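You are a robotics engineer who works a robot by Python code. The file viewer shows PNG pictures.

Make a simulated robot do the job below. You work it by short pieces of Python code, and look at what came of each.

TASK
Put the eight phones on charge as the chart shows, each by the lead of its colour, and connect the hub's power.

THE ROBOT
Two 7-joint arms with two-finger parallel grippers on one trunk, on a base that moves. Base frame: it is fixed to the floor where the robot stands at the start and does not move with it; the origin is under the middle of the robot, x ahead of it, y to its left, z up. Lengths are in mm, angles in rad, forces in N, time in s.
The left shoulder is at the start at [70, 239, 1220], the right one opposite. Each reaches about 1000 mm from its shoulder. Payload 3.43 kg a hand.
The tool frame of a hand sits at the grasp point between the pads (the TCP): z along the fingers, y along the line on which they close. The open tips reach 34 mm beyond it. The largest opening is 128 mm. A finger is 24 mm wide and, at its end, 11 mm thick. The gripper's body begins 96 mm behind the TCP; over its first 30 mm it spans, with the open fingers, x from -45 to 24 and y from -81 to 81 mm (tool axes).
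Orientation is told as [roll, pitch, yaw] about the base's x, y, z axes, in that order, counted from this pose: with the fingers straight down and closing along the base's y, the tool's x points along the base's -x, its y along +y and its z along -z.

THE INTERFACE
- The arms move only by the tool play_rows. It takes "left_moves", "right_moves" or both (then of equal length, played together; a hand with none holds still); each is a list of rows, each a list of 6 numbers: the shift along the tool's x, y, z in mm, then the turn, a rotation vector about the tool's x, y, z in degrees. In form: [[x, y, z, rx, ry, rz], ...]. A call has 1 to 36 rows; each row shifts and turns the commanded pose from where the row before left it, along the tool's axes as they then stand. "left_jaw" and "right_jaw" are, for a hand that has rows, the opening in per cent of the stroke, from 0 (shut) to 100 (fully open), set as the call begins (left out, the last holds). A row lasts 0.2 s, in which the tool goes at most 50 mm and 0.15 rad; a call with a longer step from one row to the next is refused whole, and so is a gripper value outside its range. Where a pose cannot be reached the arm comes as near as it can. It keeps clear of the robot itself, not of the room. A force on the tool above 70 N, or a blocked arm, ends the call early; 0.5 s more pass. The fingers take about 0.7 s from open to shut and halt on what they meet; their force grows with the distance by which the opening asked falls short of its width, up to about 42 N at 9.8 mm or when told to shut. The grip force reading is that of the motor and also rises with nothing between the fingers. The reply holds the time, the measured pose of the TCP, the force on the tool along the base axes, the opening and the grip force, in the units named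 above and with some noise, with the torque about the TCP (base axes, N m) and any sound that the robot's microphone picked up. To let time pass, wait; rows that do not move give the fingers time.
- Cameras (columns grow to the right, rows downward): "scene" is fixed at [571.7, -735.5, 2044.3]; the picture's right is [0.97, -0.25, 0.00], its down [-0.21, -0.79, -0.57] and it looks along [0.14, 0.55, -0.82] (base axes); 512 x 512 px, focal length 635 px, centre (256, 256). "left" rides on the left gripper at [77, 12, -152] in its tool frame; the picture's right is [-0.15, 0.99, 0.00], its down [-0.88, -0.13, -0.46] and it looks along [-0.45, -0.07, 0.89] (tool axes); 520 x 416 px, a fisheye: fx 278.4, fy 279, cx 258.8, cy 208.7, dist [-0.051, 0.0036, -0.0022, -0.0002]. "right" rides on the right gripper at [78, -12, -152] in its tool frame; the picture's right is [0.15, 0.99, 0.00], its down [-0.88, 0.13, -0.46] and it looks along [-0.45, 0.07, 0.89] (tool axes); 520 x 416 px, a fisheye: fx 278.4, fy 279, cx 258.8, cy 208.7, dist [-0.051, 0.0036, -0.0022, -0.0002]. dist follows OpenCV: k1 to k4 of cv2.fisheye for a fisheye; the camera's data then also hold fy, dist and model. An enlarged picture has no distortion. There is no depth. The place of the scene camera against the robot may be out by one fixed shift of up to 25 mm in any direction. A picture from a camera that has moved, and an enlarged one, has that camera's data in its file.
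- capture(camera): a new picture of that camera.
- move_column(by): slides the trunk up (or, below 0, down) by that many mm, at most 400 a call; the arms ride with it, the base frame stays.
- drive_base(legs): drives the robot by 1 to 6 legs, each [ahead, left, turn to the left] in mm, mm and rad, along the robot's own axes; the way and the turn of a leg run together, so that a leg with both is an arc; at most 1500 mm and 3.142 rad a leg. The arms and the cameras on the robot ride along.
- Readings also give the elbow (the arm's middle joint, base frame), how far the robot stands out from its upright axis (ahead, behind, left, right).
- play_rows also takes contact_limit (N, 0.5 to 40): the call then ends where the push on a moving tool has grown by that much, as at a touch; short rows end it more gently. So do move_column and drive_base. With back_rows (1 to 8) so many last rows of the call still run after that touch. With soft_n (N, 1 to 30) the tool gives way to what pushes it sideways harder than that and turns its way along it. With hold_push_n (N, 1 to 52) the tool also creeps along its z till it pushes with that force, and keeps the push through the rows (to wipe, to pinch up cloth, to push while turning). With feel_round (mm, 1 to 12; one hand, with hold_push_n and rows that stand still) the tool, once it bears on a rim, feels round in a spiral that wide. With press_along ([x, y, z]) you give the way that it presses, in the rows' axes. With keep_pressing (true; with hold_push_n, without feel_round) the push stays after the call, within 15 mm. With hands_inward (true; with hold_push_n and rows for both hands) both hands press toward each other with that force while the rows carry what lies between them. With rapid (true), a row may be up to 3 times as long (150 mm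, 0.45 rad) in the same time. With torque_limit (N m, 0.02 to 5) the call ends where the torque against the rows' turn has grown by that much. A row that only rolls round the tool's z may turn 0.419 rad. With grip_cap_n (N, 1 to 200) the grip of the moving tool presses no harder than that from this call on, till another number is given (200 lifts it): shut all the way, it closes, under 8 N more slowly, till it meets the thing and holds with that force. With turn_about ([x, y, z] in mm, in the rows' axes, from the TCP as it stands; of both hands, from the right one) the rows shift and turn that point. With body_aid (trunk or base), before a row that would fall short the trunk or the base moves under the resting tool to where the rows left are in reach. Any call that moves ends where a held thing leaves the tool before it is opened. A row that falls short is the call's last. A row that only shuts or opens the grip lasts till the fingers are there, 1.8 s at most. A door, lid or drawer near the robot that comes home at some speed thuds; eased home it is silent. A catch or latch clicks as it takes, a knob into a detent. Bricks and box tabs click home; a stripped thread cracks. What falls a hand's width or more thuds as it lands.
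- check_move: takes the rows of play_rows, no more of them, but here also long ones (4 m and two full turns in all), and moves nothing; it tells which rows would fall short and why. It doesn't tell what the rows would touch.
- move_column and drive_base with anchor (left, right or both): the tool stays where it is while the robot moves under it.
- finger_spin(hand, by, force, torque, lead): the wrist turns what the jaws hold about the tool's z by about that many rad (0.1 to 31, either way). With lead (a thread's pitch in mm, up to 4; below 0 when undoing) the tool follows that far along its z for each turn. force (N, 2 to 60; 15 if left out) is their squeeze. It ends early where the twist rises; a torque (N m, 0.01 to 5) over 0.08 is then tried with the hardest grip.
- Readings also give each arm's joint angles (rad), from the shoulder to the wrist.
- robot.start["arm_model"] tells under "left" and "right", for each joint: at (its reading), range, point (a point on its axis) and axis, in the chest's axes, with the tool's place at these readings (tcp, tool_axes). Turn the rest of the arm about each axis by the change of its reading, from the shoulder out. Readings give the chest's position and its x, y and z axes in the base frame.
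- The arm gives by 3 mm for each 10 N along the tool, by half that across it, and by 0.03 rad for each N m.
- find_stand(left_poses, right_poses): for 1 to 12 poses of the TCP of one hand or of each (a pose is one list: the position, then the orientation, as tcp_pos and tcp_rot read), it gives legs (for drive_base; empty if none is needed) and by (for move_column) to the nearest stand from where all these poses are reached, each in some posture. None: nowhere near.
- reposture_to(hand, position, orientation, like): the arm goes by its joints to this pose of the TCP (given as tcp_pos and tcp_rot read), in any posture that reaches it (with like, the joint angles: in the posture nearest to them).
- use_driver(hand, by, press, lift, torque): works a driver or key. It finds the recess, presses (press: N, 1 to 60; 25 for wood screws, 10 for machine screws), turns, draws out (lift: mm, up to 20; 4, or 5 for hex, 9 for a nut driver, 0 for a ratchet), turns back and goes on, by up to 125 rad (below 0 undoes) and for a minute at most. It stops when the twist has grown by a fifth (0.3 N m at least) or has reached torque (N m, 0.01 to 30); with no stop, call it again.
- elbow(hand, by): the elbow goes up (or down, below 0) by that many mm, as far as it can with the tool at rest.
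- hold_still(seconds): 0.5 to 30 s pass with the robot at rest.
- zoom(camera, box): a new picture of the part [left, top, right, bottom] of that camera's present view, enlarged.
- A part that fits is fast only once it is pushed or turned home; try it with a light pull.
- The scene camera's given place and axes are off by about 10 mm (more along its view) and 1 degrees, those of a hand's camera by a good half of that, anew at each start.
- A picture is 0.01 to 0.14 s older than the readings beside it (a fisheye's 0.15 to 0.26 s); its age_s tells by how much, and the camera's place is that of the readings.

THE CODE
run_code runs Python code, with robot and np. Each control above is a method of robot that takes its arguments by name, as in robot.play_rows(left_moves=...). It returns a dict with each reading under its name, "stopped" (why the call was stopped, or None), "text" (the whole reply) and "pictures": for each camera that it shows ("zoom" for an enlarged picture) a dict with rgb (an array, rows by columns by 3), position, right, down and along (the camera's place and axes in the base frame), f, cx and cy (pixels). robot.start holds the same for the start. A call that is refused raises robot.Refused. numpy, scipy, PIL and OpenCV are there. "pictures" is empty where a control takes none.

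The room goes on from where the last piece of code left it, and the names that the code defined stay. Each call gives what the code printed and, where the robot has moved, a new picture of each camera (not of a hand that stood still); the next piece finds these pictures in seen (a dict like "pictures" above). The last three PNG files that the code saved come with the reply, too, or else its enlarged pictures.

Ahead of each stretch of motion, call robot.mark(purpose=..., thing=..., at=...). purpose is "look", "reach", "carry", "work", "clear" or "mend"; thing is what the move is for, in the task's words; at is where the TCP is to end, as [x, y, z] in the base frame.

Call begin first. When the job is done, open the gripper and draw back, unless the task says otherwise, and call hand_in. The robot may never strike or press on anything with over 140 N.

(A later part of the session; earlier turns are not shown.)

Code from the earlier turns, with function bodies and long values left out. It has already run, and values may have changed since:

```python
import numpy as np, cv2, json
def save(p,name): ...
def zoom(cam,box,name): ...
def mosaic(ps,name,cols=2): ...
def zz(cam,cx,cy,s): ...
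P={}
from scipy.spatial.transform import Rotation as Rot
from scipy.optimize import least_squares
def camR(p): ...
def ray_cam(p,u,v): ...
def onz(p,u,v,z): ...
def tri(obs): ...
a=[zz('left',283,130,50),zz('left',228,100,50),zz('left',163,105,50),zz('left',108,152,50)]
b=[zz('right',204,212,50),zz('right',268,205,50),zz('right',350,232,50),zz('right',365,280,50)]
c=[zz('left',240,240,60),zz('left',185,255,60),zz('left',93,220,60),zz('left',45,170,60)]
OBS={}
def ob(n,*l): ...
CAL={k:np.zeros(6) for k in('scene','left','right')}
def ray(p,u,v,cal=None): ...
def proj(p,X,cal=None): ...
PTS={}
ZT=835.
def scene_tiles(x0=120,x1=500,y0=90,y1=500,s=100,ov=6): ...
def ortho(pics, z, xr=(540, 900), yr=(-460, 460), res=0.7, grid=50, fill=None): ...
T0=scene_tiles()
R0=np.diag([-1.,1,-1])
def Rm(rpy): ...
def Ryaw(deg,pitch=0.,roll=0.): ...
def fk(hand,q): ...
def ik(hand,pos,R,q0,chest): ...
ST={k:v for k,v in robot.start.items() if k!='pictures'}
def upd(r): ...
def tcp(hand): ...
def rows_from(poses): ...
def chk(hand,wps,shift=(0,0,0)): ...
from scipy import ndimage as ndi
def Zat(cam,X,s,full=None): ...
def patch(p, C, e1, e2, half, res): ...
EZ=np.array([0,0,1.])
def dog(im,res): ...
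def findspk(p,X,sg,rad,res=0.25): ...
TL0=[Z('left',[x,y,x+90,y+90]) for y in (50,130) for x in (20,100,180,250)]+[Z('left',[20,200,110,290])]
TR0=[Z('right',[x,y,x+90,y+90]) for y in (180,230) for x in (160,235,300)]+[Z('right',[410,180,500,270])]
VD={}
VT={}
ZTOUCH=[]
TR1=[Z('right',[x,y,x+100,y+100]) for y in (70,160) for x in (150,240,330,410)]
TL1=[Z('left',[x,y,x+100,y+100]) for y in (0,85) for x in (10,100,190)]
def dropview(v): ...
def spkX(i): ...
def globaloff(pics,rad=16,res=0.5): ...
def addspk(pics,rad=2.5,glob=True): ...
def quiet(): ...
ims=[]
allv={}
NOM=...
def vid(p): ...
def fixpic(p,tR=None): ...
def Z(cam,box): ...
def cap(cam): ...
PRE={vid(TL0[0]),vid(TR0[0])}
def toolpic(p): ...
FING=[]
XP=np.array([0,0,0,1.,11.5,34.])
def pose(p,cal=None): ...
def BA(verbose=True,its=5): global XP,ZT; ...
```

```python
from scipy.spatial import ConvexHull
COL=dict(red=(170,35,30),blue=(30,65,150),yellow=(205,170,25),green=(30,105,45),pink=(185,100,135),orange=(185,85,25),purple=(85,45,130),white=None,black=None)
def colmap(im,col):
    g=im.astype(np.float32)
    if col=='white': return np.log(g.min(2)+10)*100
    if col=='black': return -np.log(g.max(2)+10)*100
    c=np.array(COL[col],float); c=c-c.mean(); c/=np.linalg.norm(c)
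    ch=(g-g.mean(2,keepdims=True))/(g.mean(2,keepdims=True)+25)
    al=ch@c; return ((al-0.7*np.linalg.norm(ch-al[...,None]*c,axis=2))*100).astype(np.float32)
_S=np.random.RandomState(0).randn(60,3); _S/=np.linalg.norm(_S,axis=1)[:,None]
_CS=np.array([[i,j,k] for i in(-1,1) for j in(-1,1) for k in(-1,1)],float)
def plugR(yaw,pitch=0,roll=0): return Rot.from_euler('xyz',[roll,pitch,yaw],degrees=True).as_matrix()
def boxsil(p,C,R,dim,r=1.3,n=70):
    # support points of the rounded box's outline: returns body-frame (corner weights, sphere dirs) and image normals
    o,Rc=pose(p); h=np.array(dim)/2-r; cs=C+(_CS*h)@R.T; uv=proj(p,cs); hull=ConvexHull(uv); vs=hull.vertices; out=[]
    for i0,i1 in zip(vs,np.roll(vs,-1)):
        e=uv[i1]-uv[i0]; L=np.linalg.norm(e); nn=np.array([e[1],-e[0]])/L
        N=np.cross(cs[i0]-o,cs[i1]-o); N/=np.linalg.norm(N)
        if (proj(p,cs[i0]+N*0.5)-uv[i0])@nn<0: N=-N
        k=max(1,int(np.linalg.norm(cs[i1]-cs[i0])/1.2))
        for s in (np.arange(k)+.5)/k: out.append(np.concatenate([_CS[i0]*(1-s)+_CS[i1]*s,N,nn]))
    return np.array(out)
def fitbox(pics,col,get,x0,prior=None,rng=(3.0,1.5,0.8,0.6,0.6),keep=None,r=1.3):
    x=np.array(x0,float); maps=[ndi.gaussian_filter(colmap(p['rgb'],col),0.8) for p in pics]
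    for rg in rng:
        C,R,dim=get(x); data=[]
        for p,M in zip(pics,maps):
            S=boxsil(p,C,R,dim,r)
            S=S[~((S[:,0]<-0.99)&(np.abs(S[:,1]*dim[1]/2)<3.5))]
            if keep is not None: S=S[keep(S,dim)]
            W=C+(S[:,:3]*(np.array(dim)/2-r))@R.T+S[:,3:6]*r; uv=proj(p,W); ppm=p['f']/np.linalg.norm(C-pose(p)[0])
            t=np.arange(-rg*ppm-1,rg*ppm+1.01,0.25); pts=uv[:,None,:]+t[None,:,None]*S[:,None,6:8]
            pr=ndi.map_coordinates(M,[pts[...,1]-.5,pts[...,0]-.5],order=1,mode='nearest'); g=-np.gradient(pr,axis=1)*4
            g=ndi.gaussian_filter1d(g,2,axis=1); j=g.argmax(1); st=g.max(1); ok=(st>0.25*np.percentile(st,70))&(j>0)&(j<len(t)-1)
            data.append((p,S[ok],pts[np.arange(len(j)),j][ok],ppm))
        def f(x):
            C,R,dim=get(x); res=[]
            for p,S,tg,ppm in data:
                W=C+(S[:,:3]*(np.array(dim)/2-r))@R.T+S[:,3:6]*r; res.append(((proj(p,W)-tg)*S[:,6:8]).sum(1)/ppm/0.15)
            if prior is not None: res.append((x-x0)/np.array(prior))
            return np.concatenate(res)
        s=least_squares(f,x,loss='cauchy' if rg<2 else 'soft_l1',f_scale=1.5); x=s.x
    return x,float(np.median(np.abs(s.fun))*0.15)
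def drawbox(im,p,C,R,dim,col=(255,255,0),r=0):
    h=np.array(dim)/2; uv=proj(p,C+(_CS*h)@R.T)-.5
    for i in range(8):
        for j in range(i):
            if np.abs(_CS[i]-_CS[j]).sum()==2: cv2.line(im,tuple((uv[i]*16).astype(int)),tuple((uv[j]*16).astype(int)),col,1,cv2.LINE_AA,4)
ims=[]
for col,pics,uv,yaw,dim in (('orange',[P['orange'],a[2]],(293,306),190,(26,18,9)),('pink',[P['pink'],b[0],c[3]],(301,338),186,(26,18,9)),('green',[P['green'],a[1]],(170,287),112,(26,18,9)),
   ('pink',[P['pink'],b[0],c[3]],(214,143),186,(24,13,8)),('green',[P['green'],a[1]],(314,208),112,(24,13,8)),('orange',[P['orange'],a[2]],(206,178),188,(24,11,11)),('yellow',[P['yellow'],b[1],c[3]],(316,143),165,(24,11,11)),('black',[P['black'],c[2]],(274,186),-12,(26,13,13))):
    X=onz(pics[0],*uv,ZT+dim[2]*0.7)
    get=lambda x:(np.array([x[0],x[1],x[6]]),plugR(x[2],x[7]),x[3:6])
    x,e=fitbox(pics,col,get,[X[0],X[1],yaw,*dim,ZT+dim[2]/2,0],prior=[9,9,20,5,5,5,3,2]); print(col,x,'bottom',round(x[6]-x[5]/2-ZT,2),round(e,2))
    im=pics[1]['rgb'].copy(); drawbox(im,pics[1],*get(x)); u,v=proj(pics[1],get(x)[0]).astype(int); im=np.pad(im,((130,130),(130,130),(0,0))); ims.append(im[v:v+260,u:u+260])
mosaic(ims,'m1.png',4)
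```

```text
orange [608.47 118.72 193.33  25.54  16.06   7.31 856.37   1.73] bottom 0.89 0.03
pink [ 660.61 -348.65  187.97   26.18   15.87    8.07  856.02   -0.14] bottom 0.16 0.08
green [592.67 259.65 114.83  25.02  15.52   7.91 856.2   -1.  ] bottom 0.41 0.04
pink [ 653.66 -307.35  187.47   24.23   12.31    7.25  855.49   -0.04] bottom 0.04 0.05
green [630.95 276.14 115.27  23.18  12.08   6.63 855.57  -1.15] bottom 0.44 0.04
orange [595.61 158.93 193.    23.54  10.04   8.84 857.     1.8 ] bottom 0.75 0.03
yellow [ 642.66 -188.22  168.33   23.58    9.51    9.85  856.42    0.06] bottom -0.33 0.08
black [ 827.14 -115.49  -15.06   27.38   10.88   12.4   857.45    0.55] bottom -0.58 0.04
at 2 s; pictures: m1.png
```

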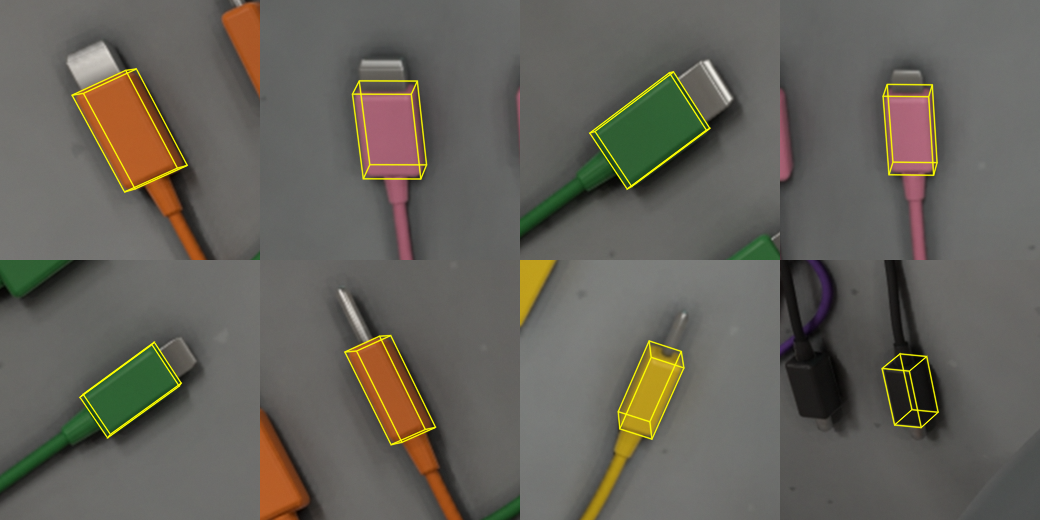

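```python
DIM=dict(A=(26,16,8),C=(24,12.5,7),pin=(24,10,10),K=(28,12,12))
YAW={'left':0.,'right':0.}
def state(hand):
    t,R=tcp(hand); e=np.degrees(Rot.from_matrix(R@R0.T).as_euler('xyz')); y=e[2]+360*np.round((YAW[hand]-e[2])/360)
    return np.array([*t,y,e[1],e[0]])
def plan(hand,wps,smooth=2.0):
    # wps: (pos,yaw[,speed mm/row[,pitch[,roll]]]); gives fine samples of a rounded path, one unit of time = one row
    S=[state(hand)];T=[0.]
    for w in wps:
        sp=w[2] if len(w)>2 and w[2] else 46.; s=np.array([*w[0],w[1],w[3] if len(w)>3 else 0,w[4] if len(w)>4 else 0],float); d=s-S[-1]
        T.append(T[-1]+max(np.linalg.norm(d[:3])/sp,np.linalg.norm(d[3:])/8.2,1e-3)); S.append(s)
    S=np.array(S); tt=np.arange(-smooth,T[-1]+smooth+.05,0.05); F=np.stack([np.interp(tt,T,S[:,k]) for k in range(6)],1)
    F=ndi.uniform_filter1d(F,max(1,int(smooth/0.05))|1,axis=0,mode='nearest')
    return tt+smooth/2,F,T[-1]+smooth+0.05
def sample(pl,n):
    tt,F,TT=pl; ts=np.linspace(0,TT,n+1); G=np.stack([np.interp(ts,tt,F[:,k]) for k in range(6)],1); G[0]=F[0];G[-1]=F[-1]
    return G
def brief(r,hands):
    for h in hands: print(h,np.round(state(h),2),'F',r.get(h+'_mean force',r[h+'_force']),'M',r[h+'_moment'],'gap',r[h+'_finger_gap'],'grip',r[h+'_grip_force'],'q',r[h+'_joint angles'])
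    known=('time_s','left_','right_','trunk','robot x','stands','chest')
    ex=[l for l in r['text'].split('\n') if not l.startswith(known)]
    print('t',r['time_s'],'stopped',r['stopped'],ex)
def go(left=None,right=None,jl=None,jr=None,smooth=2.0,still=0,dry=False,**kw):
    W={h:w for h,w in(('left',left),('right',right)) if w}
    PL={h:plan(h,w,smooth) for h,w in W.items()}; N={h:int(np.ceil(pl[2])) for h,pl in PL.items()}; n=max(N.values()); rows={};G={}
    for h in W:
        g=sample(PL[h],N[h]); g=np.vstack([g]+[g[-1:]]*(n-N[h]+still)); G[h]=g
        rows[h]=rows_from([(s[:3],Ryaw(*s[3:])) for s in g])
    n+=still
    if n<=36 or dry:
        st=int(np.ceil(n/36)); t=robot.check_move(**{h+'_moves':rows_from([(s[:3],Ryaw(*s[3:])) for s in np.vstack([G[h][:-1:st],G[h][-1:]])]) for h in W})['text']
        if dry or 'every row is in reach' not in t: print(n,'rows:',t)
        if dry: return G
        assert 'every row is in reach' in t
    k=0;parts=int(np.ceil(n/36)); m=int(np.ceil(n/parts))
    while k<n:
        args={h+'_moves':rows[h][k:k+m] for h in W}
        if k==0:
            if jl is not None: args['left_jaw']=jl/1.28
            if jr is not None: args['right_jaw']=jr/1.28
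        r=upd(robot.play_rows(**args,**kw)); k+=m
        for h in W: YAW[h]=G[h][min(k,n)][3]
        if r['stopped']: break
    brief(r,W); return r
def dirv(yaw): return np.array([np.cos(np.radians(yaw)),np.sin(np.radians(yaw)),0])
PL={'orangeA':np.array([608.5,118.7,193.3-360])}
g=np.array([*PL['orangeA'][:2],ZT+35])-3.5*dirv(PL['orangeA'][2])
robot.mark(purpose='reach',thing='orange lead, hub plug',at=g.round().tolist())
r=go(right=[(g+[0,0,55],PL['orangeA'][2])],jr=34,still=2)
```

```text
right [ 609.8   117.6   941.9  -166.5    -0.11   -0.11] F [-0.21, 0.09, -0.06] M [-0.03, 0.02, 0.01] gap 33.9 grip 0.1 q [1.637, -0.009, -1.735, 1.948, -1.576, 1.393, 1.716]
t 8.1 stopped None ["right joints allow a turn about the tool's z of: [1.222, -4.712]"]
at 8 s; pictures: scene, right
```

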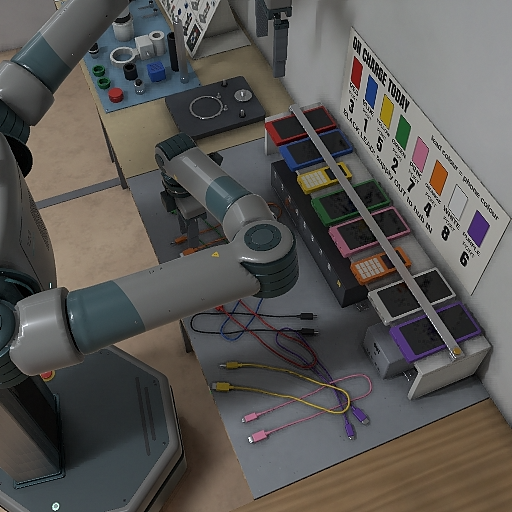

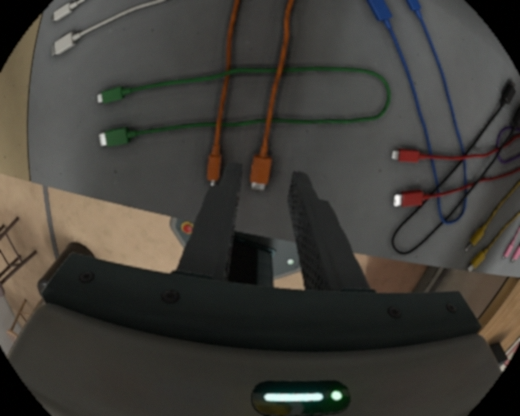

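```python
def tiles(cam,xs=(40,180,320),ys=(0,110),s=160): return [Z(cam,[x,y,x+s,y+s]) for y in ys for x in xs]
TR2=tiles('right'); print(addspk(TR2,3)); BA(0); print(addspk(TR2,1.5,False)); BA(2)
def fitplug(pics,col,kind,x0,free=False):
    dim=DIM[kind]; z0=ZT+dim[2]/2
    get=lambda x:(np.array([x[0],x[1],x[3]]),plugR(x[2],x[4],x[5]),dim)
    x,e=fitbox(pics,col,get,[*x0[:3],z0,0,0],prior=[9,9,20]+([3,5,15] if free else [0.05,0.5,0.5]))
    return x,e,get(x)
p=Zat('right',[608.5,118.7,ZT+4],90)
x,e,bx=fitplug([p],'orange','A',PL['orangeA']); print(x,e)
print(fitplug([p,P['orange'],a[2]],'orange','A',PL['orangeA'],True)[:2])
im=p['rgb'].copy(); drawbox(im,p,*bx); save(im,'z1.png')
print({n:PTS[n] for n in PTS if n[0]!='m'})
```

```text
(30, array([-7.5, -1. ,  0. ]), 10.9, array([0.31, 0.31, 0.  ]))
(2, array([0., 0., 0.]), 0.0, array([0.11, 0.03, 0.  ]))
scene [-10.04   2.87 -44.97] [ 0.12 -0.51 -0.11] sd [1.08 1.01 1.21] [0.03 0.04 0.05]
left [ 0.98  0.24 -2.73] [0.5  0.15 0.03] sd [0.25 0.34 0.89] [0.06 0.05 0.06]
right [-4.34  3.82 -5.69] [ 0.05 -0.14  0.17] sd [0.21 0.34 0.84] [0.05 0.05 0.05]
ZT 858.76 +-0.89 rms 0.10 XP [ 6.4  -0.08 -0.    4.15 12.14 33.86] fing 0.51 bad []
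('left', 574.1, 331.1, 1400.9) [-0.33  0.14 -0.31] [-0.27 -0.42  0.1 ]
('left', 775.0, 330.7, 1399.7) [ 0.24 -0.09 -0.01] [ 0.39  0.19 -0.14]
('right', 385.6, -254.4, 1328.2) [ 0.31  0.23 -0.2 ] [-0.92  1.07 -0.08]
('right', 587.9, -254.2, 1327.3) [ 0.   -0.44  0.08] [ 1.17 -0.41  0.04]
('right', 682.1, 147.3, 1094.9) [ 0.33 -0.42  0.15] [ 1.43  1.11 -0.9 ]
[ 605.02  118.83 -166.58  862.75    0.45   -0.08] 0.06969664573022863
(array([ 605.03,  118.86, -166.5 ,  863.26,    1.92,    3.41]), 0.08291627644362101)
{'h1': array([850.25, 252.12, 901.42]), 'h2': array([856.88, 210.58, 900.69]), 'h3': array([863.07, 169.  , 901.07]), 'h4': array([869.2 , 127.5 , 900.77]), 'h5': array([875.64,  85.93, 900.72]), 'p_yellow': array([881.41, 147.67, 990.38])}
at 8 s; pictures: z1.png
```

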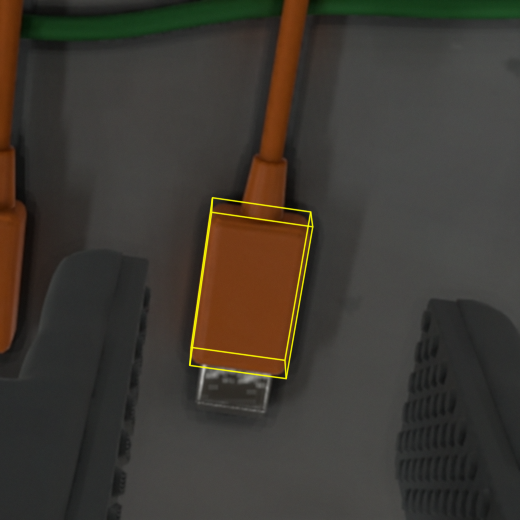

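```python
f1=Z('right',[205,155,265,215]); f2=Z('right',[265,160,325,220]); mosaic([f1,f2],'m1.png')
s1=Z('scene',[150,175,230,255]); save(s1,'z1.png')
for h in('left','right'):
    p_,R_,_=fk(h,np.array(ST[h+'_joint angles'])); A=np.array(ST['chest axes']).T
    t,R=tcp(h); print(h,t-(A@p_+ST['chest position']),Rot.from_matrix(R@(A@R_).T).as_rotvec()*1000)
print(ST['chest position'],ST['chest axes'],ST['robot x, y, heading'],ST['left_tcp_pos'],f1['dt'])
```

```text
left [ 5.92  1.63 -2.64] [1.08 2.31 1.34]
right [ 3.34  0.12 -2.9 ] [ 0.34  7.92 -0.99]
[205.6, 1.1, 1217.1] [[1.0, 0.0, -0.0044], [0.0, 1.0, -0.0016], [0.0044, 0.0016, 1.0]] [199.8, -3.2, -0.001] [850.7, 321.5, 1248.7] [-0.4   0.44  1.34]
at 8 s; pictures: m1.png, z1.png
```

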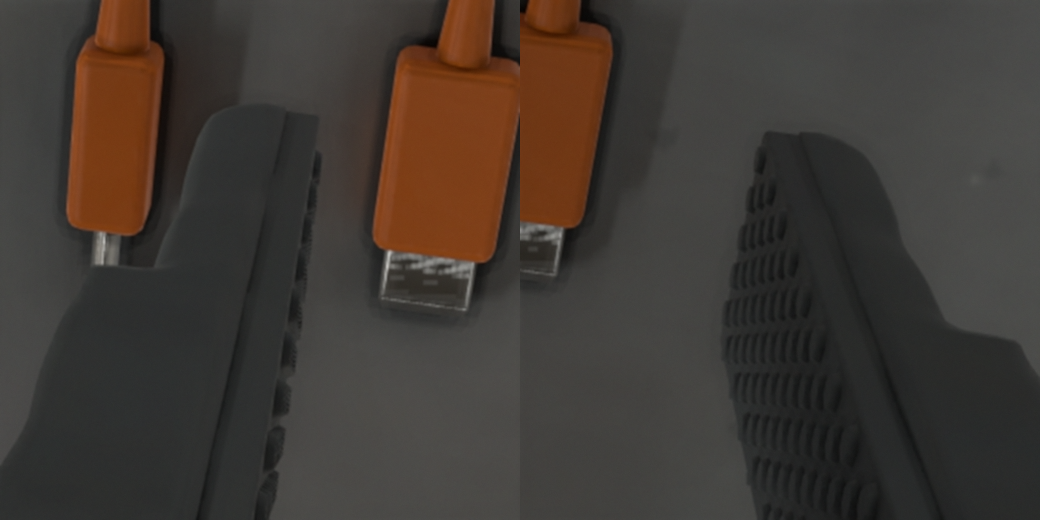

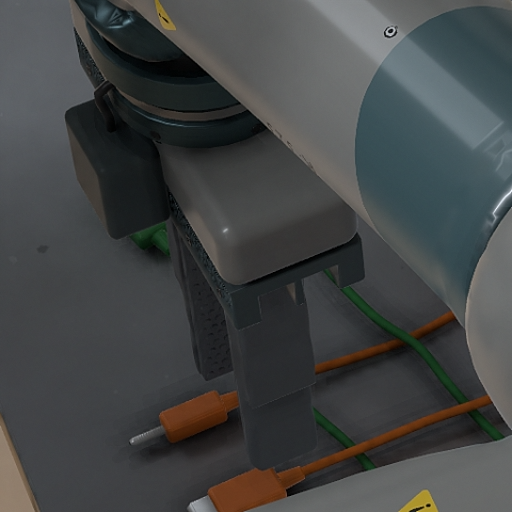

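```python
FING.append(('right',1,-1,33.9/2,ray_cam(f1,318,115))); FING.append(('right',1,1,33.9/2,ray_cam(f2,246,131)))
def fingfit(hand):
    F=[f for f in FING if f[0]==hand]; m,Rc=NOM[hand]; Rr=Rc@Rot.from_rotvec(CAL[hand][3:]).as_matrix()
    def f(x):
        return np.concatenate([np.cross(Rr@q[4],np.array([q[1]*x[4],q[2]*(q[3]+x[3]),34])-x[:3]) for q in F]+[[(x[3]-.5)*0.01]])
    s=least_squares(f,[*m,0.5,11.5]); return s.x,np.abs(s.fun).max()
print(fingfit('right'),NOM['right'][0]+NOM['right'][1]@CAL['right'][:3])
print(fingfit('left'),NOM['left'][0]+NOM['left'][1]@CAL['left'][:3])
```

```text
(array([  72.68,  -15.23, -149.92,    1.07,   11.74]), np.float64(0.43245481676767383)) [  76.19  -15.87 -158.42]
(array([  62.28,   10.17, -116.53,   -9.48,    9.63]), np.float64(0.11478845188615594)) [  78.08   12.72 -154.84]
at 8 s; pictures: none, as the robot has not moved
```

```python
PRE=set(); dropview(vid(TL1[0])); dropview(vid(TR1[0])); XP[:3]=0
BA(2); print(fingfit('right'),NOM['right'][0]+NOM['right'][1]@CAL['right'][:3])
print({n:PTS[n] for n in PTS if n[0]!='m'})
x,e,bx=fitplug([p],'orange','A',[603,119,-166.5]); print(x,e)
```

```text
scene [-14.32   8.38 -37.93] [ 0.13 -0.48 -0.08] sd [1.27 1.14 1.44] [0.04 0.05 0.06]
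left [ 0.72 -0.31  5.63] [0.49 0.19 0.08] sd [0.3  0.39 0.81] [0.08 0.07 0.07]
right [-4.46  3.32  2.54] [ 0.06 -0.09  0.21] sd [0.23 0.34 0.77] [0.06 0.06 0.06]
ZT 851.42 +-0.82 rms 0.08 XP [ 0.    0.    0.    1.31 11.69 33.62] fing 0.46 bad []
('left', 574.1, 331.1, 1400.9) [-0.51  0.12 -0.17] [-0.05 -1.27  0.14]
('right', 385.6, -254.4, 1328.2) [ 0.1   0.05 -0.16] [-0.38 -0.31  0.12]
('right', 682.1, 147.3, 1094.9) [-0.35 -0.39  0.22] [ 1.27 -0.19 -1.02]
(array([  72.63,  -15.42, -149.91,    1.07,   11.74]), np.float64(0.3946649615671447)) [  72.87  -15.51 -150.87]
{'h1': array([846.64, 251.42, 894.09]), 'h2': array([853.23, 209.93, 893.36]), 'h3': array([859.38, 168.4 , 893.73]), 'h4': array([865.47, 126.94, 893.44]), 'h5': array([871.87,  85.41, 893.39]), 'p_yellow': array([877.66, 147.06, 982.96])}
[ 601.49  118.41 -166.35  855.42    5.16    0.01] 0.06555471978206141
at 8 s; pictures: none, as the robot has not moved
```

```python
import inspect
_fb=fitbox
def fitbox(pics,col,get,x0,prior=None,rng=(3.0,1.5,0.8,0.6,0.6),keep=None,r=1.3):
    x0=np.array(x0,float); x=x0.copy(); maps=[ndi.gaussian_filter(colmap(p['rgb'],col),0.8) for p in pics]
    for rg in rng:
        C,R,dim=get(x); data=[]
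        for p,M in zip(pics,maps):
            S=boxsil(p,C,R,dim,r)
            S=S[~((S[:,0]<-0.99)&(np.abs(S[:,1]*dim[1]/2)<3.5))]
            if keep is not None: S=S[keep(S,dim)]
            W=C+(S[:,:3]*(np.array(dim)/2-r))@R.T+S[:,3:6]*r; uv=proj(p,W); ppm=p['f']/np.linalg.norm(C-pose(p)[0])
            t=np.arange(-rg*ppm-1,rg*ppm+1.01,0.25); pts=uv[:,None,:]+t[None,:,None]*S[:,None,6:8]
            pr=ndi.map_coordinates(M,[pts[...,1]-.5,pts[...,0]-.5],order=1,mode='nearest'); g=-np.gradient(pr,axis=1)*4
            g=ndi.gaussian_filter1d(g,2,axis=1); j=g.argmax(1); st=g.max(1); ok=(st>0.25*np.percentile(st,70))&(j>0)&(j<len(t)-1)
            data.append((p,S[ok],pts[np.arange(len(j)),j][ok],ppm))
        def fr(x):
            C,R,dim=get(x); res=[]
            for p,S,tg,ppm in data:
                W=C+(S[:,:3]*(np.array(dim)/2-r))@R.T+S[:,3:6]*r; res.append(((proj(p,W)-tg)*S[:,6:8]).sum(1)/ppm/0.3)
            return np.concatenate(res)
        f=lambda x:np.concatenate([fr(x),np.repeat((x-x0)/np.array(prior)/10,100)])
        s=least_squares(f,x,loss='cauchy' if rg<2 else 'soft_l1',f_scale=0.8); x=s.x
    return x,float(np.median(np.abs(fr(x)))*0.3)
x,e,bx=fitplug([p,P['orange'],a[2]],'orange','A',[601.5,118.4,-166.5],True); print(x,e)
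def shut(hand,jaw=0):
    r=upd(robot.play_rows(**{hand+'_moves':[[0]*6]*3,hand+'_jaw':jaw/1.28})); brief(r,[hand]); return r
g=np.array([x[0],x[1],ZT+35])-3.5*dirv(x[2])
r=go(right=[(g,x[2],20)])
if abs(r['right_force'][2])<6: r=shut('right')
```

```text
[ 601.61  118.47 -166.52  855.91    1.96    3.51] 0.10103622568948485
right [ 605.6   120.4   886.9  -166.96    0.34    0.34] F [-0.9, 0.6, 0.3] M [-0.04, -0.01, 0.03] gap 33.9 grip 0.0 q [1.555, -0.028, -1.815, 1.93, -1.684, 1.353, 1.745]
t 9.5 stopped None ["right joints allow a turn about the tool's z of: [1.222, -4.712]"]
right [ 605.4   120.6   886.9  -166.96    0.34    0.34] F [0.25, -0.11, -0.32] M [0.01, 0.03, 0.0] gap 14.5 grip 41.9 q [1.555, -0.03, -1.815, 1.929, -1.682, 1.354, 1.745]
t 10.4 stopped None ["right joints allow a turn about the tool's z of: [1.222, -4.712]"]
at 10 s; pictures: scene, right
```

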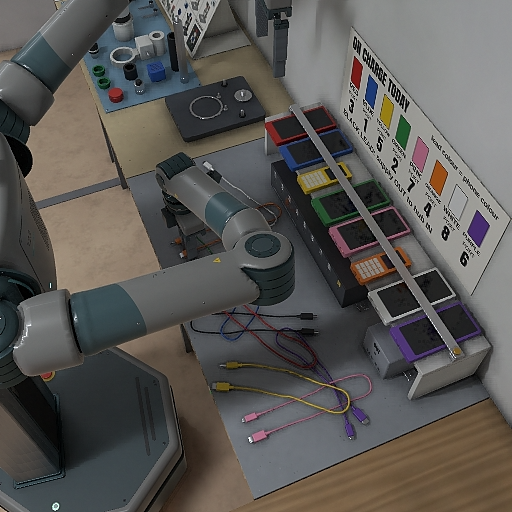

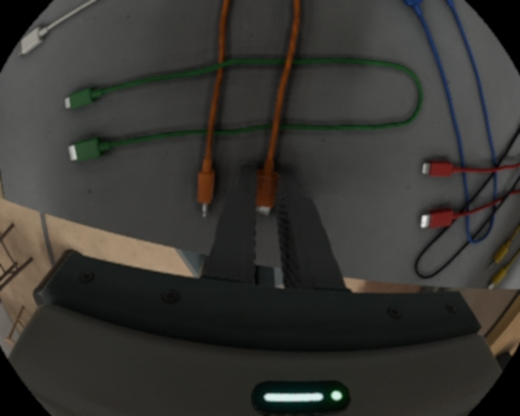

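```python
TR3=tiles('right'); print(addspk(TR3,2.5)); BA(2)
p=Z('right',[232,155,302,225]); im=p['rgb'].copy()
t,R=p['tool']; drawbox(im,p,t+R@[-3.5,0,31],R@np.diag([-1,1,-1]),DIM['A'])
mosaic([np.clip(p['rgb']*1.6,0,255).astype(np.uint8),im],'z1.png')
```

```text
(19, array([1., 1., 0.]), 10.4, array([0.23, 0.23, 0.  ]))
scene [-14.11   8.2  -37.59] [ 0.12 -0.48 -0.08] sd [1.26 1.12 1.38] [0.04 0.05 0.06]
left [ 0.85 -0.39  6.07] [0.48 0.17 0.08] sd [0.3  0.39 0.79] [0.08 0.07 0.07]
right [-4.19  3.24  3.08] [ 0.04 -0.15  0.21] sd [0.21 0.32 0.73] [0.05 0.05 0.06]
ZT 850.83 +-0.76 rms 0.08 XP [ 0.    0.    0.    1.17 11.66 33.6 ] fing 0.46 bad []
('left', 574.1, 331.1, 1400.9) [-0.29  0.11 -0.16] [-0.02 -0.72  0.18]
('right', 385.6, -254.4, 1328.2) [ 0.17  0.08 -0.16] [-0.29  0.54  0.06]
('right', 678.2, 149.7, 1039.2) [0.7  0.62 0.3 ] [-1.12 -1.03  0.36]
('right', 682.1, 147.3, 1094.9) [-0.79 -0.88 -0.01] [ 1.89  0.75 -1.15]
at 10 s; pictures: z1.png
```

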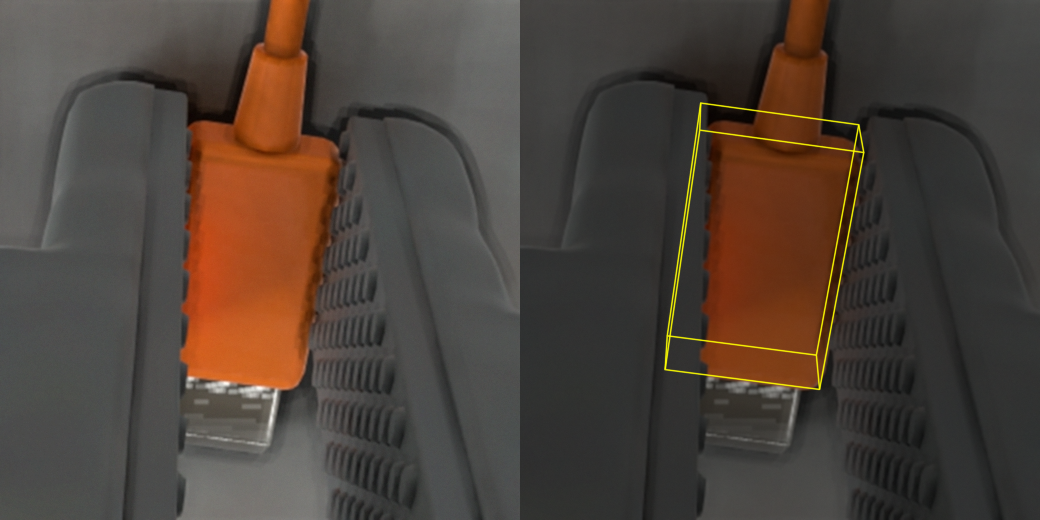

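```python
def mount(hand):
    m,Rc=NOM[hand]; return m+Rc@CAL[hand][:3], Rc@Rot.from_rotvec(CAL[hand][3:]).as_matrix()
def toolpose(p):
    o,R=pose(p); m,Rc=mount(p['cam']); Rt=R@Rc.T; return o-Rt@m,Rt
t,R=toolpose(p); print(t,ST['right_tcp_pos'],R.T@(np.array([t[0],t[1],ZT+4.4])-t))
GRIP0=p
HY=8.64; N=dirv(HY); LAT=dirv(HY+90)
tg=PTS['h4']-N*(26.5+12)+[0,0,31.3]
robot.mark(purpose='carry',thing='orange lead to hub port 4',at=(tg+N*22).round().tolist())
r=go(right=[([612,118,935],-160,25),([690,108,950],-90),(tg-N*35+[0,0,8],0),(tg,HY,18)],still=2)
```

```text
[605.1  119.67 887.03] [605.4, 120.6, 886.9] [-0.21 -0.17 31.8 ]
right [827.1  120.8  923.1    8.71  -0.23   0.29] F [0.79, -0.45, 0.09] M [-0.02, 0.0, -0.01] gap 14.5 grip 41.8 q [1.555, -0.033, -1.712, 1.255, -1.548, 1.424, -2.002]
t 16.1 stopped None ["right joints allow a turn about the tool's z of: [5.061, -0.873]"]
at 16 s; pictures: scene, right
```

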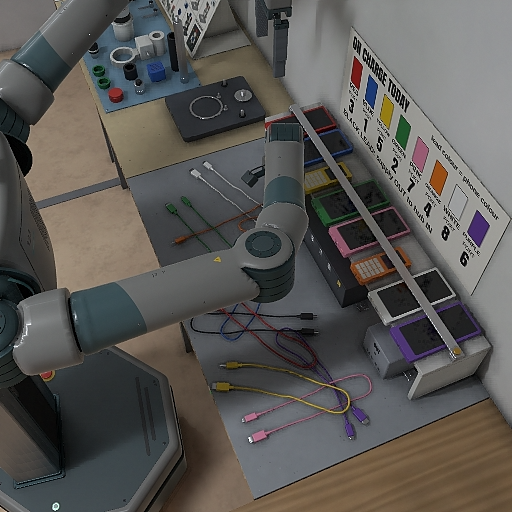

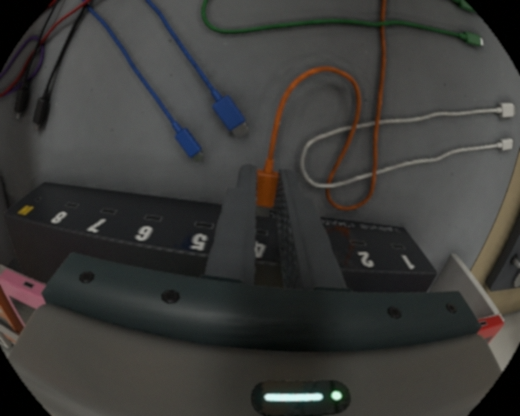

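```python
TR4=tiles('right',ys=(20,)); print(addspk(TR4,2.5))
p=Z('right',[232,175,302,245])
HP={i:PTS['h4']+LAT*42*(4-i) for i in range(1,9)}
full=cap('right'); zs={i:Zat('right',HP[i],60,full) for i in (1,2,5,6,7,8)}
def gain(im,g=None):
    g=g or 200/np.percentile(im,97); return np.clip(im*float(g),0,255).astype(np.uint8)
ims=[gain(patch(zs[i],HP[i],-LAT,-EZ,(13,8),0.1)[0],2.5) for i in zs]
def bestpic(pics,X):
    return min(pics,key=lambda q:np.abs(proj(q,X)-256).max())
SH={i:bestpic(T0,HP[i]) for i in HP}
ims+=[gain(patch(SH[i],HP[i],-LAT,-EZ,(13,8),0.1)[0],2.5) for i in zs]
mosaic(ims,'m1.png',3); save(gain(p['rgb'],1.8),'z1.png')
```

```text
(12, array([ 0.5, -0.5,  0. ]), 8.6, array([0.3 , 0.69, 0.  ]))
at 16 s; pictures: m1.png, z1.png
```

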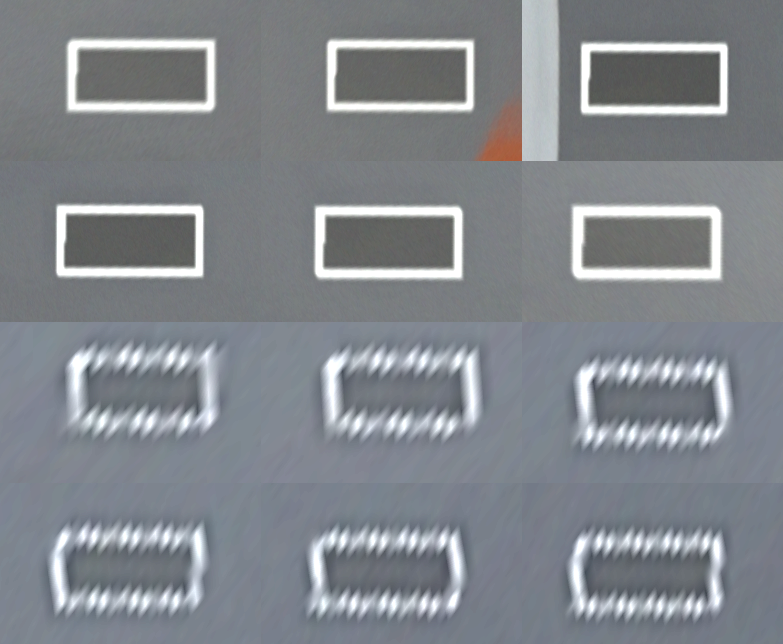

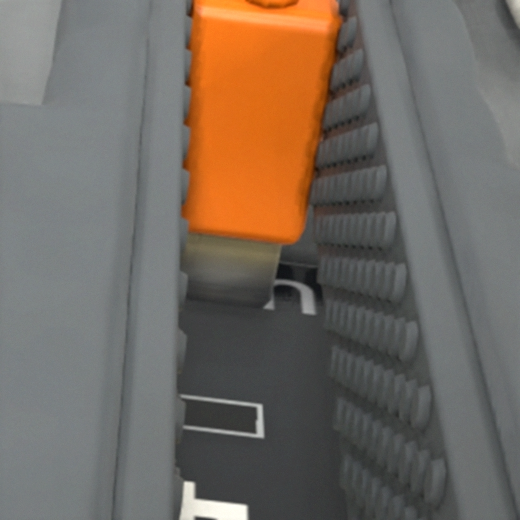

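```python
def findport(p,X,shape,rad=3.0,res=0.1,minscore=0.35):
    # shape: ('r',w,h) bright outline, or ('c',d)
    hw=(shape[1]/2+1.2,shape[-1]/2+1.2)
    im,m=patch(p,X,-LAT,-EZ,(hw[0]+rad,hw[1]+rad),res)
    if not m.all(): return None,0
    gx=np.arange(-round(hw[0]/res),round(hw[0]/res)+1)*res; gy=np.arange(-round(hw[1]/res),round(hw[1]/res)+1)*res; A,B=np.meshgrid(gx,gy)
    d=np.maximum(np.abs(A)-shape[1]/2,np.abs(B)-shape[2]/2) if shape[0]=='r' else np.hypot(A,B)-shape[1]/2
    if len(shape)>0 and p.get('dark'): T=(1/(1+np.exp(-d/0.2))).astype(np.float32)
    else: T=(np.exp(-(d/0.42)**2)+0.25/(1+np.exp(-d/0.2))).astype(np.float32)
    g=im.astype(np.float32).min(2); C=cv2.matchTemplate(g,T,cv2.TM_CCOEFF_NORMED); v,u=np.unravel_index(C.argmax(),C.shape)
    if C.max()<minscore or min(u,v)<1 or u>C.shape[1]-2 or v>C.shape[0]-2: return None,C.max()
    du=0.5*(C[v,u-1]-C[v,u+1])/(C[v,u-1]-2*C[v,u]+C[v,u+1]); dv=0.5*(C[v-1,u]-C[v+1,u])/(C[v-1,u]-2*C[v,u]+C[v+1,u])
    return X-LAT*(u+du-(C.shape[1]-1)/2)*res-EZ*(v+dv-(C.shape[0]-1)/2)*res,C.max()
SA=('r',13.9,6.3)
def addport(name,p,X,shape,**k):
    Y,s=findport(p,X,shape,**k)
    if Y is not None: OBS.setdefault(name,[]).append((p,*proj(p,Y))); PTS.setdefault(name,Y)
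    return (name,p['cam'],None if Y is None else np.round([(Y-X)@LAT,(Y-X)[2]],2).tolist(),round(float(s),2))
for i in range(1,9):
    OBS['h%d'%i]=[]; print(addport('h%d'%i,SH[i],HP[i],SA), addport('h%d'%i,zs[i],HP[i],SA) if i in zs else '', [addport('h%d'%i,q,HP[i],SA) for q in (c[0],c[1])] if i<6 else '')
BA(2)
HQ=np.array([PTS['h%d'%i] for i in range(1,9)]); print(HQ)
k=np.polyfit(np.arange(1,9),HQ,1); print(k,np.linalg.norm(k[0]),np.degrees(np.arctan2(k[0][0],-k[0][1])))
```

```text
('h1', 'scene', [-1.32, 1.25], 0.69) ('h1', 'right', [-1.1, 0.49], 0.96) [('h1', 'left', [0.09, 1.04], 0.86), ('h1', 'left', None, 0.0)]
('h2', 'scene', [-1.04, 1.01], 0.78) ('h2', 'right', [-0.92, 0.49], 0.96) [('h2', 'left', [0.16, 0.86], 0.85), ('h2', 'left', None, 0.0)]
('h3', 'scene', [-0.64, 0.65], 0.73)  [('h3', 'left', None, 0.0), ('h3', 'left', [0.17, 0.57], 0.85)]
('h4', 'scene', [-0.23, 0.15], 0.77)  [('h4', 'left', None, 0.0), ('h4', 'left', [0.07, 0.19], 0.85)]
('h5', 'scene', [-0.14, -0.04], 0.78) ('h5', 'right', [-0.2, 0.17], 0.96) [('h5', 'left', None, 0.0), ('h5', 'left', [0.03, -0.0], 0.84)]
('h6', 'scene', [0.22, -0.52], 0.79) ('h6', 'right', [0.04, 0.05], 0.95) 
('h7', 'scene', [0.48, -0.88], 0.8) ('h7', 'right', [0.26, -0.1], 0.96) 
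('h8', 'scene', [0.56, -1.09], 0.81) ('h8', 'right', [0.55, -0.12], 0.95) 
scene [-14.47   8.23 -38.13] [ 0.11 -0.45 -0.06] sd [1.18 1.03 1.18] [0.04 0.04 0.05]
left [ 0.86 -0.39  6.14] [0.47 0.16 0.1 ] sd [0.29 0.39 0.73] [0.08 0.07 0.07]
right [-3.91  3.35  2.86] [ 0.07 -0.22  0.26] sd [0.16 0.31 0.67] [0.05 0.04 0.06]
ZT 850.78 +-0.74 rms 0.07 XP [ 0.    0.    0.    1.19 11.67 33.61] fing 0.39 bad []
('left', 574.1, 331.1, 1400.9) [-0.36  0.2  -0.08] [-0.23 -0.9   0.27]
('right', 385.6, -254.4, 1328.2) [ 0.07  0.06 -0.2 ] [-0.5   1.07 -0.25]
('right', 678.2, 149.7, 1039.2) [0.75 0.48 0.53] [-1.29 -0.18 -0.08]
('right', 682.1, 147.3, 1094.9) [-0.77 -1.01  0.19] [ 1.62  1.74 -1.56]
('right', 751.7, 96.5, 1075.5) [ 0.27  0.17 -0.48] [ 0.94 -1.82  1.52]
[[847.76 251.47 892.72]
 [853.97 209.93 892.71]
 [860.09 168.45 892.76]
 [866.18 126.92 892.76]
 [872.4   85.29 892.74]
 [878.47  43.75 892.82]
 [884.6    2.26 892.82]
 [890.83 -39.26 892.76]]
[[  6.14 -41.54   0.01]
 [841.64 293.02 892.7 ]] 41.98965215615726 8.413723085260106
at 16 s; pictures: none, as the robot has not moved
```

```python
HY=8.41; N=dirv(HY); LAT=dirv(HY+90)
TIP=dict(A=(10,12,4.5),C=(7,8.3,2.6),pin=(14,3.5,3.5),K=(10,5.5,5.5))
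FL=np.diag([-1.,1,-1])
def inhand(p,col,kind,x0,prior=(3,0.5,0.01,0.01)):
    # x: centre x,y,z in the tool frame, pitch (deg, + = tip down)
    t,R=toolpose(p); dim=DIM[kind]
    get=lambda x:(t+R@x[:3],R@FL@plugR(0,x[3]),dim)
    sgn=1 if p['cam']=='right' else -1
    keep=lambda S,d:(np.abs(S[:,0])>0.99)&(S[:,1]*sgn>-0.1)&(np.abs(S[:,1])<0.95)
    return fitbox([p],col,get,x0,prior=prior,keep=keep,rng=(2,1,0.6,0.6)),get
def overlay(p,C,R,kind,port=None,shape=None,g=None):
    im=gain(p['rgb'],g).copy(); drawbox(im,p,C,R,DIM[kind],(255,255,0)); drawbox(im,p,C+R[:,0]*(DIM[kind][0]+TIP[kind][0])/2,R,TIP[kind],(0,255,255))
    if port is not None:
        drawbox(im,p,port,plugR(HY),(0,shape[1],shape[-1]),(255,0,255))
    return im
(x,e),get=inhand(p,'orange','A',[-3.5,0,31.8,2]); print(x,e)
(x1,e),get1=inhand(GRIP0,'orange','A',[-3.5,0,31.8,2]); print(x1,e)
C,R,_=get(x); tip=C+R[:,0]*23; d=PTS['h4']-tip; print('port - tip',d@N,d@LAT,d[2]); print(toolpose(p)[0],ST['right_tcp_pos'])
mosaic([overlay(p,C,R,'A',PTS['h4'],SA,1.8),overlay(GRIP0,*get1(x1)[:2],'A',g=1.6)],'z1.png')
```

```text
[-3.67 -0.   31.8   2.  ] 0.012779783867956052
[-3.88  0.   31.8   2.  ] 0.07577242313692742
port - tip 13.065944157066467 0.29869914905740763 1.5030216097047742
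[826.89 120.64 923.8 ] [827.1, 120.8, 923.1]
at 16 s; pictures: z1.png
```

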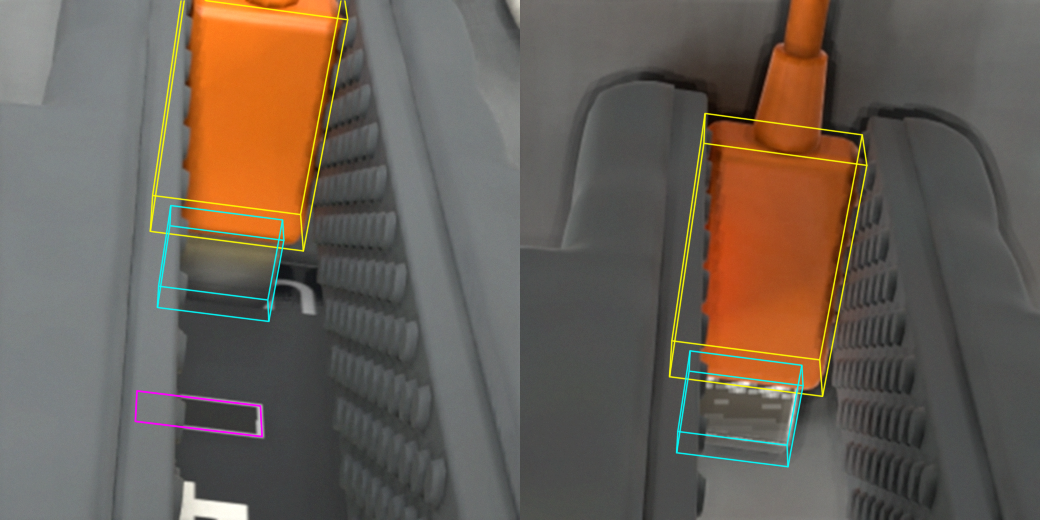

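```python
def steps(hand,ds,still=2,rot=None,**kw):
    # ds: list of (ahead,left,up) steps along the hub's axes
    R=tcp(hand)[1]; rows=[[float(v) for v in R.T@(N*d[0]+LAT*d[1]+EZ*d[2])]+[0.,0.,0.] for d in ds]+[[0.]*6]*still
    if rot is not None:
        k=rot[1]
        for i in range(k): rows[i][3:]=[float(v) for v in R.T@np.array(rot[0])/k]
    t0=tcp(hand)[0]; r=upd(robot.play_rows(**{hand+'_moves':rows},**kw)); brief(r,[hand]); d=tcp(hand)[0]-t0
    F=np.array(r.get(hand+'_mean force',r[hand+'_force'])); print('moved %.2f %.2f %.2f'%(d@N,d@LAT,d[2]),'F(n,l,z) %.1f %.1f %.1f'%(F@N,F@LAT,F[2])); return r
robot.mark(purpose='work',thing='orange lead into hub port 4',at=(tcp('right')[0]+N*23).round().tolist())
r=steps('right',[(3,.15,.7),(4,.15,.6),(3,0,0),(2,0,0)]+[(1.4,0,0)]*9,contact_limit=12)
```

```text
right [848.   125.4  924.2    8.54   0.63  -0.11] F [1.8, -0.4, -1.5] M [-0.05, -0.06, 0.01] gap 14.5 grip 42.3 q [1.55, -0.073, -1.705, 1.131, -1.527, 1.447, -2.087]
t 19.5 stopped stopped in row 14 (right hand): the force on the tool changed by as much as was asked; the commanded pose now lies on the row's line, as far along as the tool got ["right joints allow a turn about the tool's z of: [5.061, -0.873]", "stopped in row 14 (right hand): the force on the tool changed by as much as was asked; the commanded pose now lies on the row's line, as far along as the tool got"]
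moved 21.35 1.49 1.10 F(n,l,z) 1.7 -0.7 -1.5
at 19 s; pictures: scene, right
```

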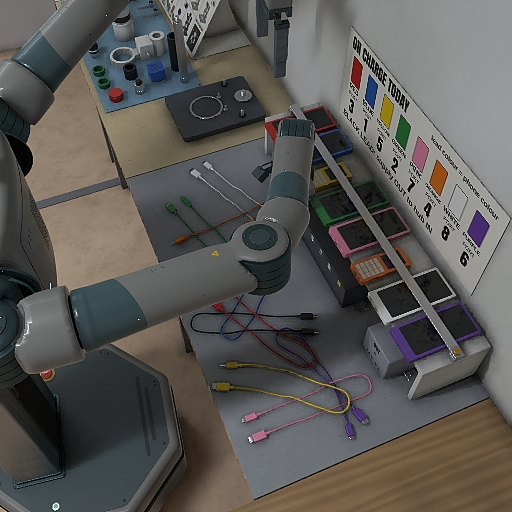

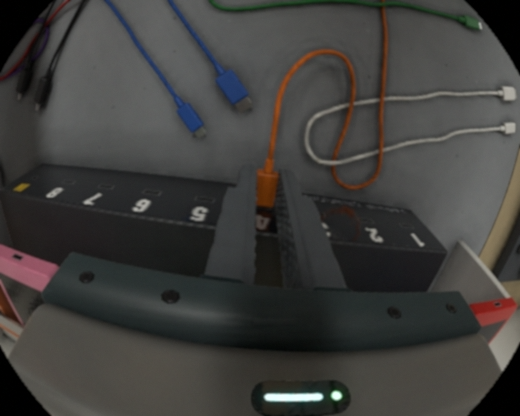

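```python
def hubview(hand,ports,full=None,its=3):
    # localise this view against the known ports
    full=full or cap(hand); out=[]; loc=[]
    for n in ports:
        X=PTS[n]; u,v=proj(full,X)
        if not(25<u<495 and 25<v<390): continue
        q=Zat(hand,X,60,full); q['dark']=SHAPE[n][0]=='c' and n=='OUT'; Y,s=findport(q,X,SHAPE[n],minscore=0.7)
        out.append((n,round(float(s),2)))
        if Y is not None: loc.append((q,X,ray_cam(q,*proj(q,Y)),n,proj(q,Y)))
    return loc,out
SHAPE={'h%d'%i:SA for i in range(1,9)}
def localise(loc,verbose=True):
    p=loc[0][0]; v=vid(p)
    def f(x):
        VD[v]=x; o,R=pose(p)
        return np.concatenate([np.cross(R@d,X-o)/0.1 for q,X,d,n,uv in loc]+[x/np.array([0.6]*3+[0.002]*3)])
    s=least_squares(f,np.zeros(6),x_scale=[1,1,1,.003,.003,.003],loss='soft_l1',f_scale=3); VD[v]=s.x
    if verbose: print('view',s.x[:3],s.x[3:]*1000,'res',np.abs(s.fun[:-6]).max()*0.1,'tool-reading',toolpose(p)[0]-VT[v][0])
loc,out=hubview('right',['h1','h2','h5','h6','h7']); print(out); localise(loc)
p=Z('right',[232,165,302,235])
(x,e),get=inhand(p,'orange','A',[-3.5,0,31.8,2]); print(x,e)
C,R,_=get(x); d=PTS['h4']-(C+R[:,0]*13); print('port - body front',d@N,d@LAT,d[2])
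mosaic([gain(p['rgb'],1.8),overlay(p,C,R,'A',PTS['h4'],SA,1.8)],'z1.png')
```

```text
[('h1', 0.96), ('h2', 0.96), ('h5', 0.96), ('h6', 0.96), ('h7', 0.97)]
view [-0.41  0.34  0.07] [-0.94  0.01  0.82] res 0.034958252598613626 tool-reading [ 0.57 -0.63  0.44]
[-3.77  0.   31.8   2.  ] 0.06000551169946422
port - body front 1.3352792973307934 -0.4182114326973726 0.5487326972532856
at 19 s; pictures: z1.png
```

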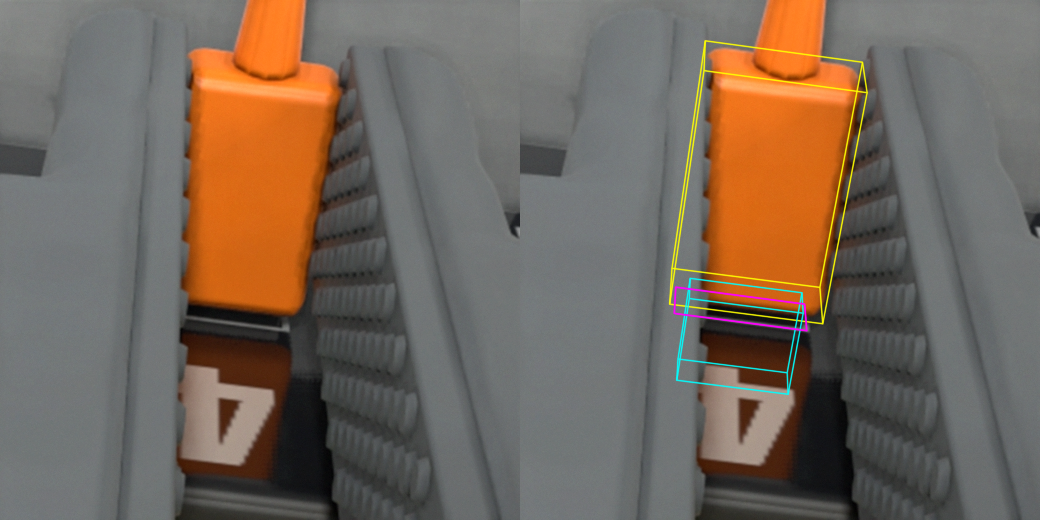

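```python
r=steps('right',[(1.2,0,0)]*3,still=3)
```

```text
right [848.2  125.4  924.4    8.59   1.09  -0.06] F [-3.82, -1.17, 0.57] M [0.0, 0.05, 0.02] gap 14.5 grip 42.0 q [1.546, -0.079, -1.703, 1.114, -1.522, 1.452, -2.103]
t 20.7 stopped None ["right joints allow a turn about the tool's z of: [5.061, -0.873]"]
moved 0.20 -0.03 0.20 F(n,l,z) -4.0 -0.6 0.6
at 21 s; pictures: scene
```

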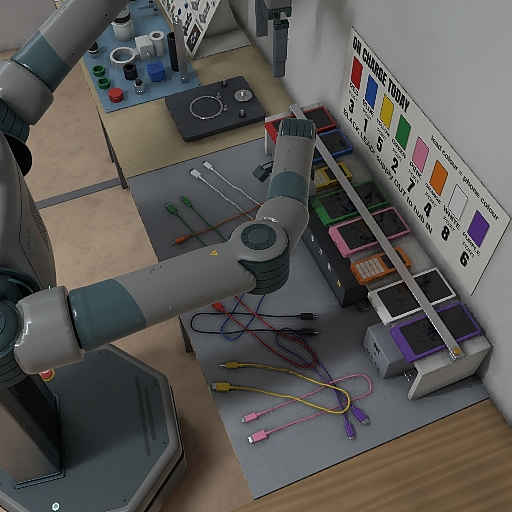

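```python
def along(hand): return [float(v) for v in tcp(hand)[1].T@N]
r=steps('right',[],still=6,hold_push_n=15,press_along=along('right'))
```

```text
right [851.3  125.   924.9    8.65   1.78  -0.17] F [-10.2, -3.66, 1.45] M [-0.12, 0.43, -0.05] gap 14.5 grip 42.0 q [1.543, -0.093, -1.702, 1.073, -1.511, 1.464, -2.131]
t 22.3 stopped None ["right joints allow a turn about the tool's z of: [5.061, -0.873]", 'heard: snap']
moved 3.01 -0.85 0.50 F(n,l,z) -10.6 -2.1 1.4
at 22 s; pictures: scene
```

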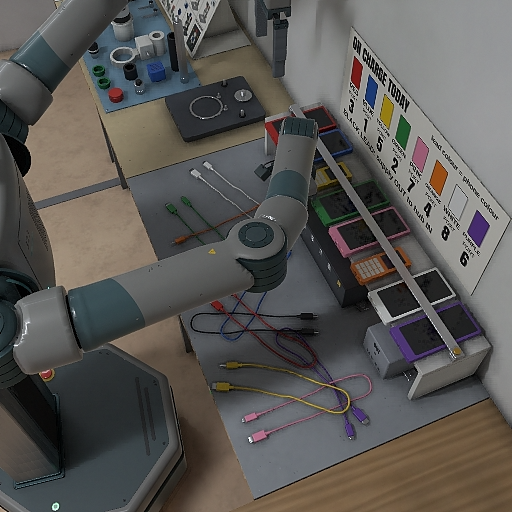

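```python
def seatcheck(hand,col,kind,x0,port,ports,show=True):
    loc,out=hubview(hand,ports); 
    if loc: localise(loc)
    else: print(out)
    p=Z(hand,[232,160,302,230] if hand=='right' else [220,165,290,235])
    (x,e),get=inhand(p,col,kind,x0); C,R,_=get(x); d=PTS[port]-(C+R[:,0]*DIM[kind][0]/2); print('in hand',x,'port - body front %.2f %.2f %.2f'%(d@N,d@LAT,d[2]))
    return p,x
pA,x=seatcheck('right','orange','A',[-3.7,0,31.8,2],'h4',['h1','h2','h5','h6','h7'])
r=steps('right',[(-2.5,0,0)]*3,still=3,contact_limit=16)
pB,x=seatcheck('right','orange','A',[-3.7,0,31.8,2],'h4',['h1','h2','h5','h6','h7'])
mosaic([gain(pA['rgb'],1.8),gain(pB['rgb'],1.8)],'z1.png')
```

```text
view [-0.05 -0.21 -0.38] [ 0.5  -0.51  0.54] res 0.02119832992192272 tool-reading [-0.2   0.07  0.09]
in hand [-3.69  0.   31.8   2.  ] port - body front -0.40 -0.34 0.56
right [850.4  125.1  924.     8.59   0.57  -0.23] F [2.04, 0.3, -0.17] M [0.05, -0.08, 0.02] gap 14.5 grip 41.4 q [1.55, -0.075, -1.705, 1.124, -1.531, 1.447, -2.094]
t 23.7 stopped None ["right joints allow a turn about the tool's z of: [5.061, -0.873]"]
moved -0.88 0.23 -0.90 F(n,l,z) 2.1 -0.0 -0.2
view [-0.38  0.05 -0.36] [-0.09 -0.38 -1.28] res 0.029987504648758545 tool-reading [-0.01 -0.09  0.57]
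in hand [-3.71  0.   31.8   2.  ] port - body front -0.43 -0.36 0.62
at 24 s; pictures: scene, z1.png
```

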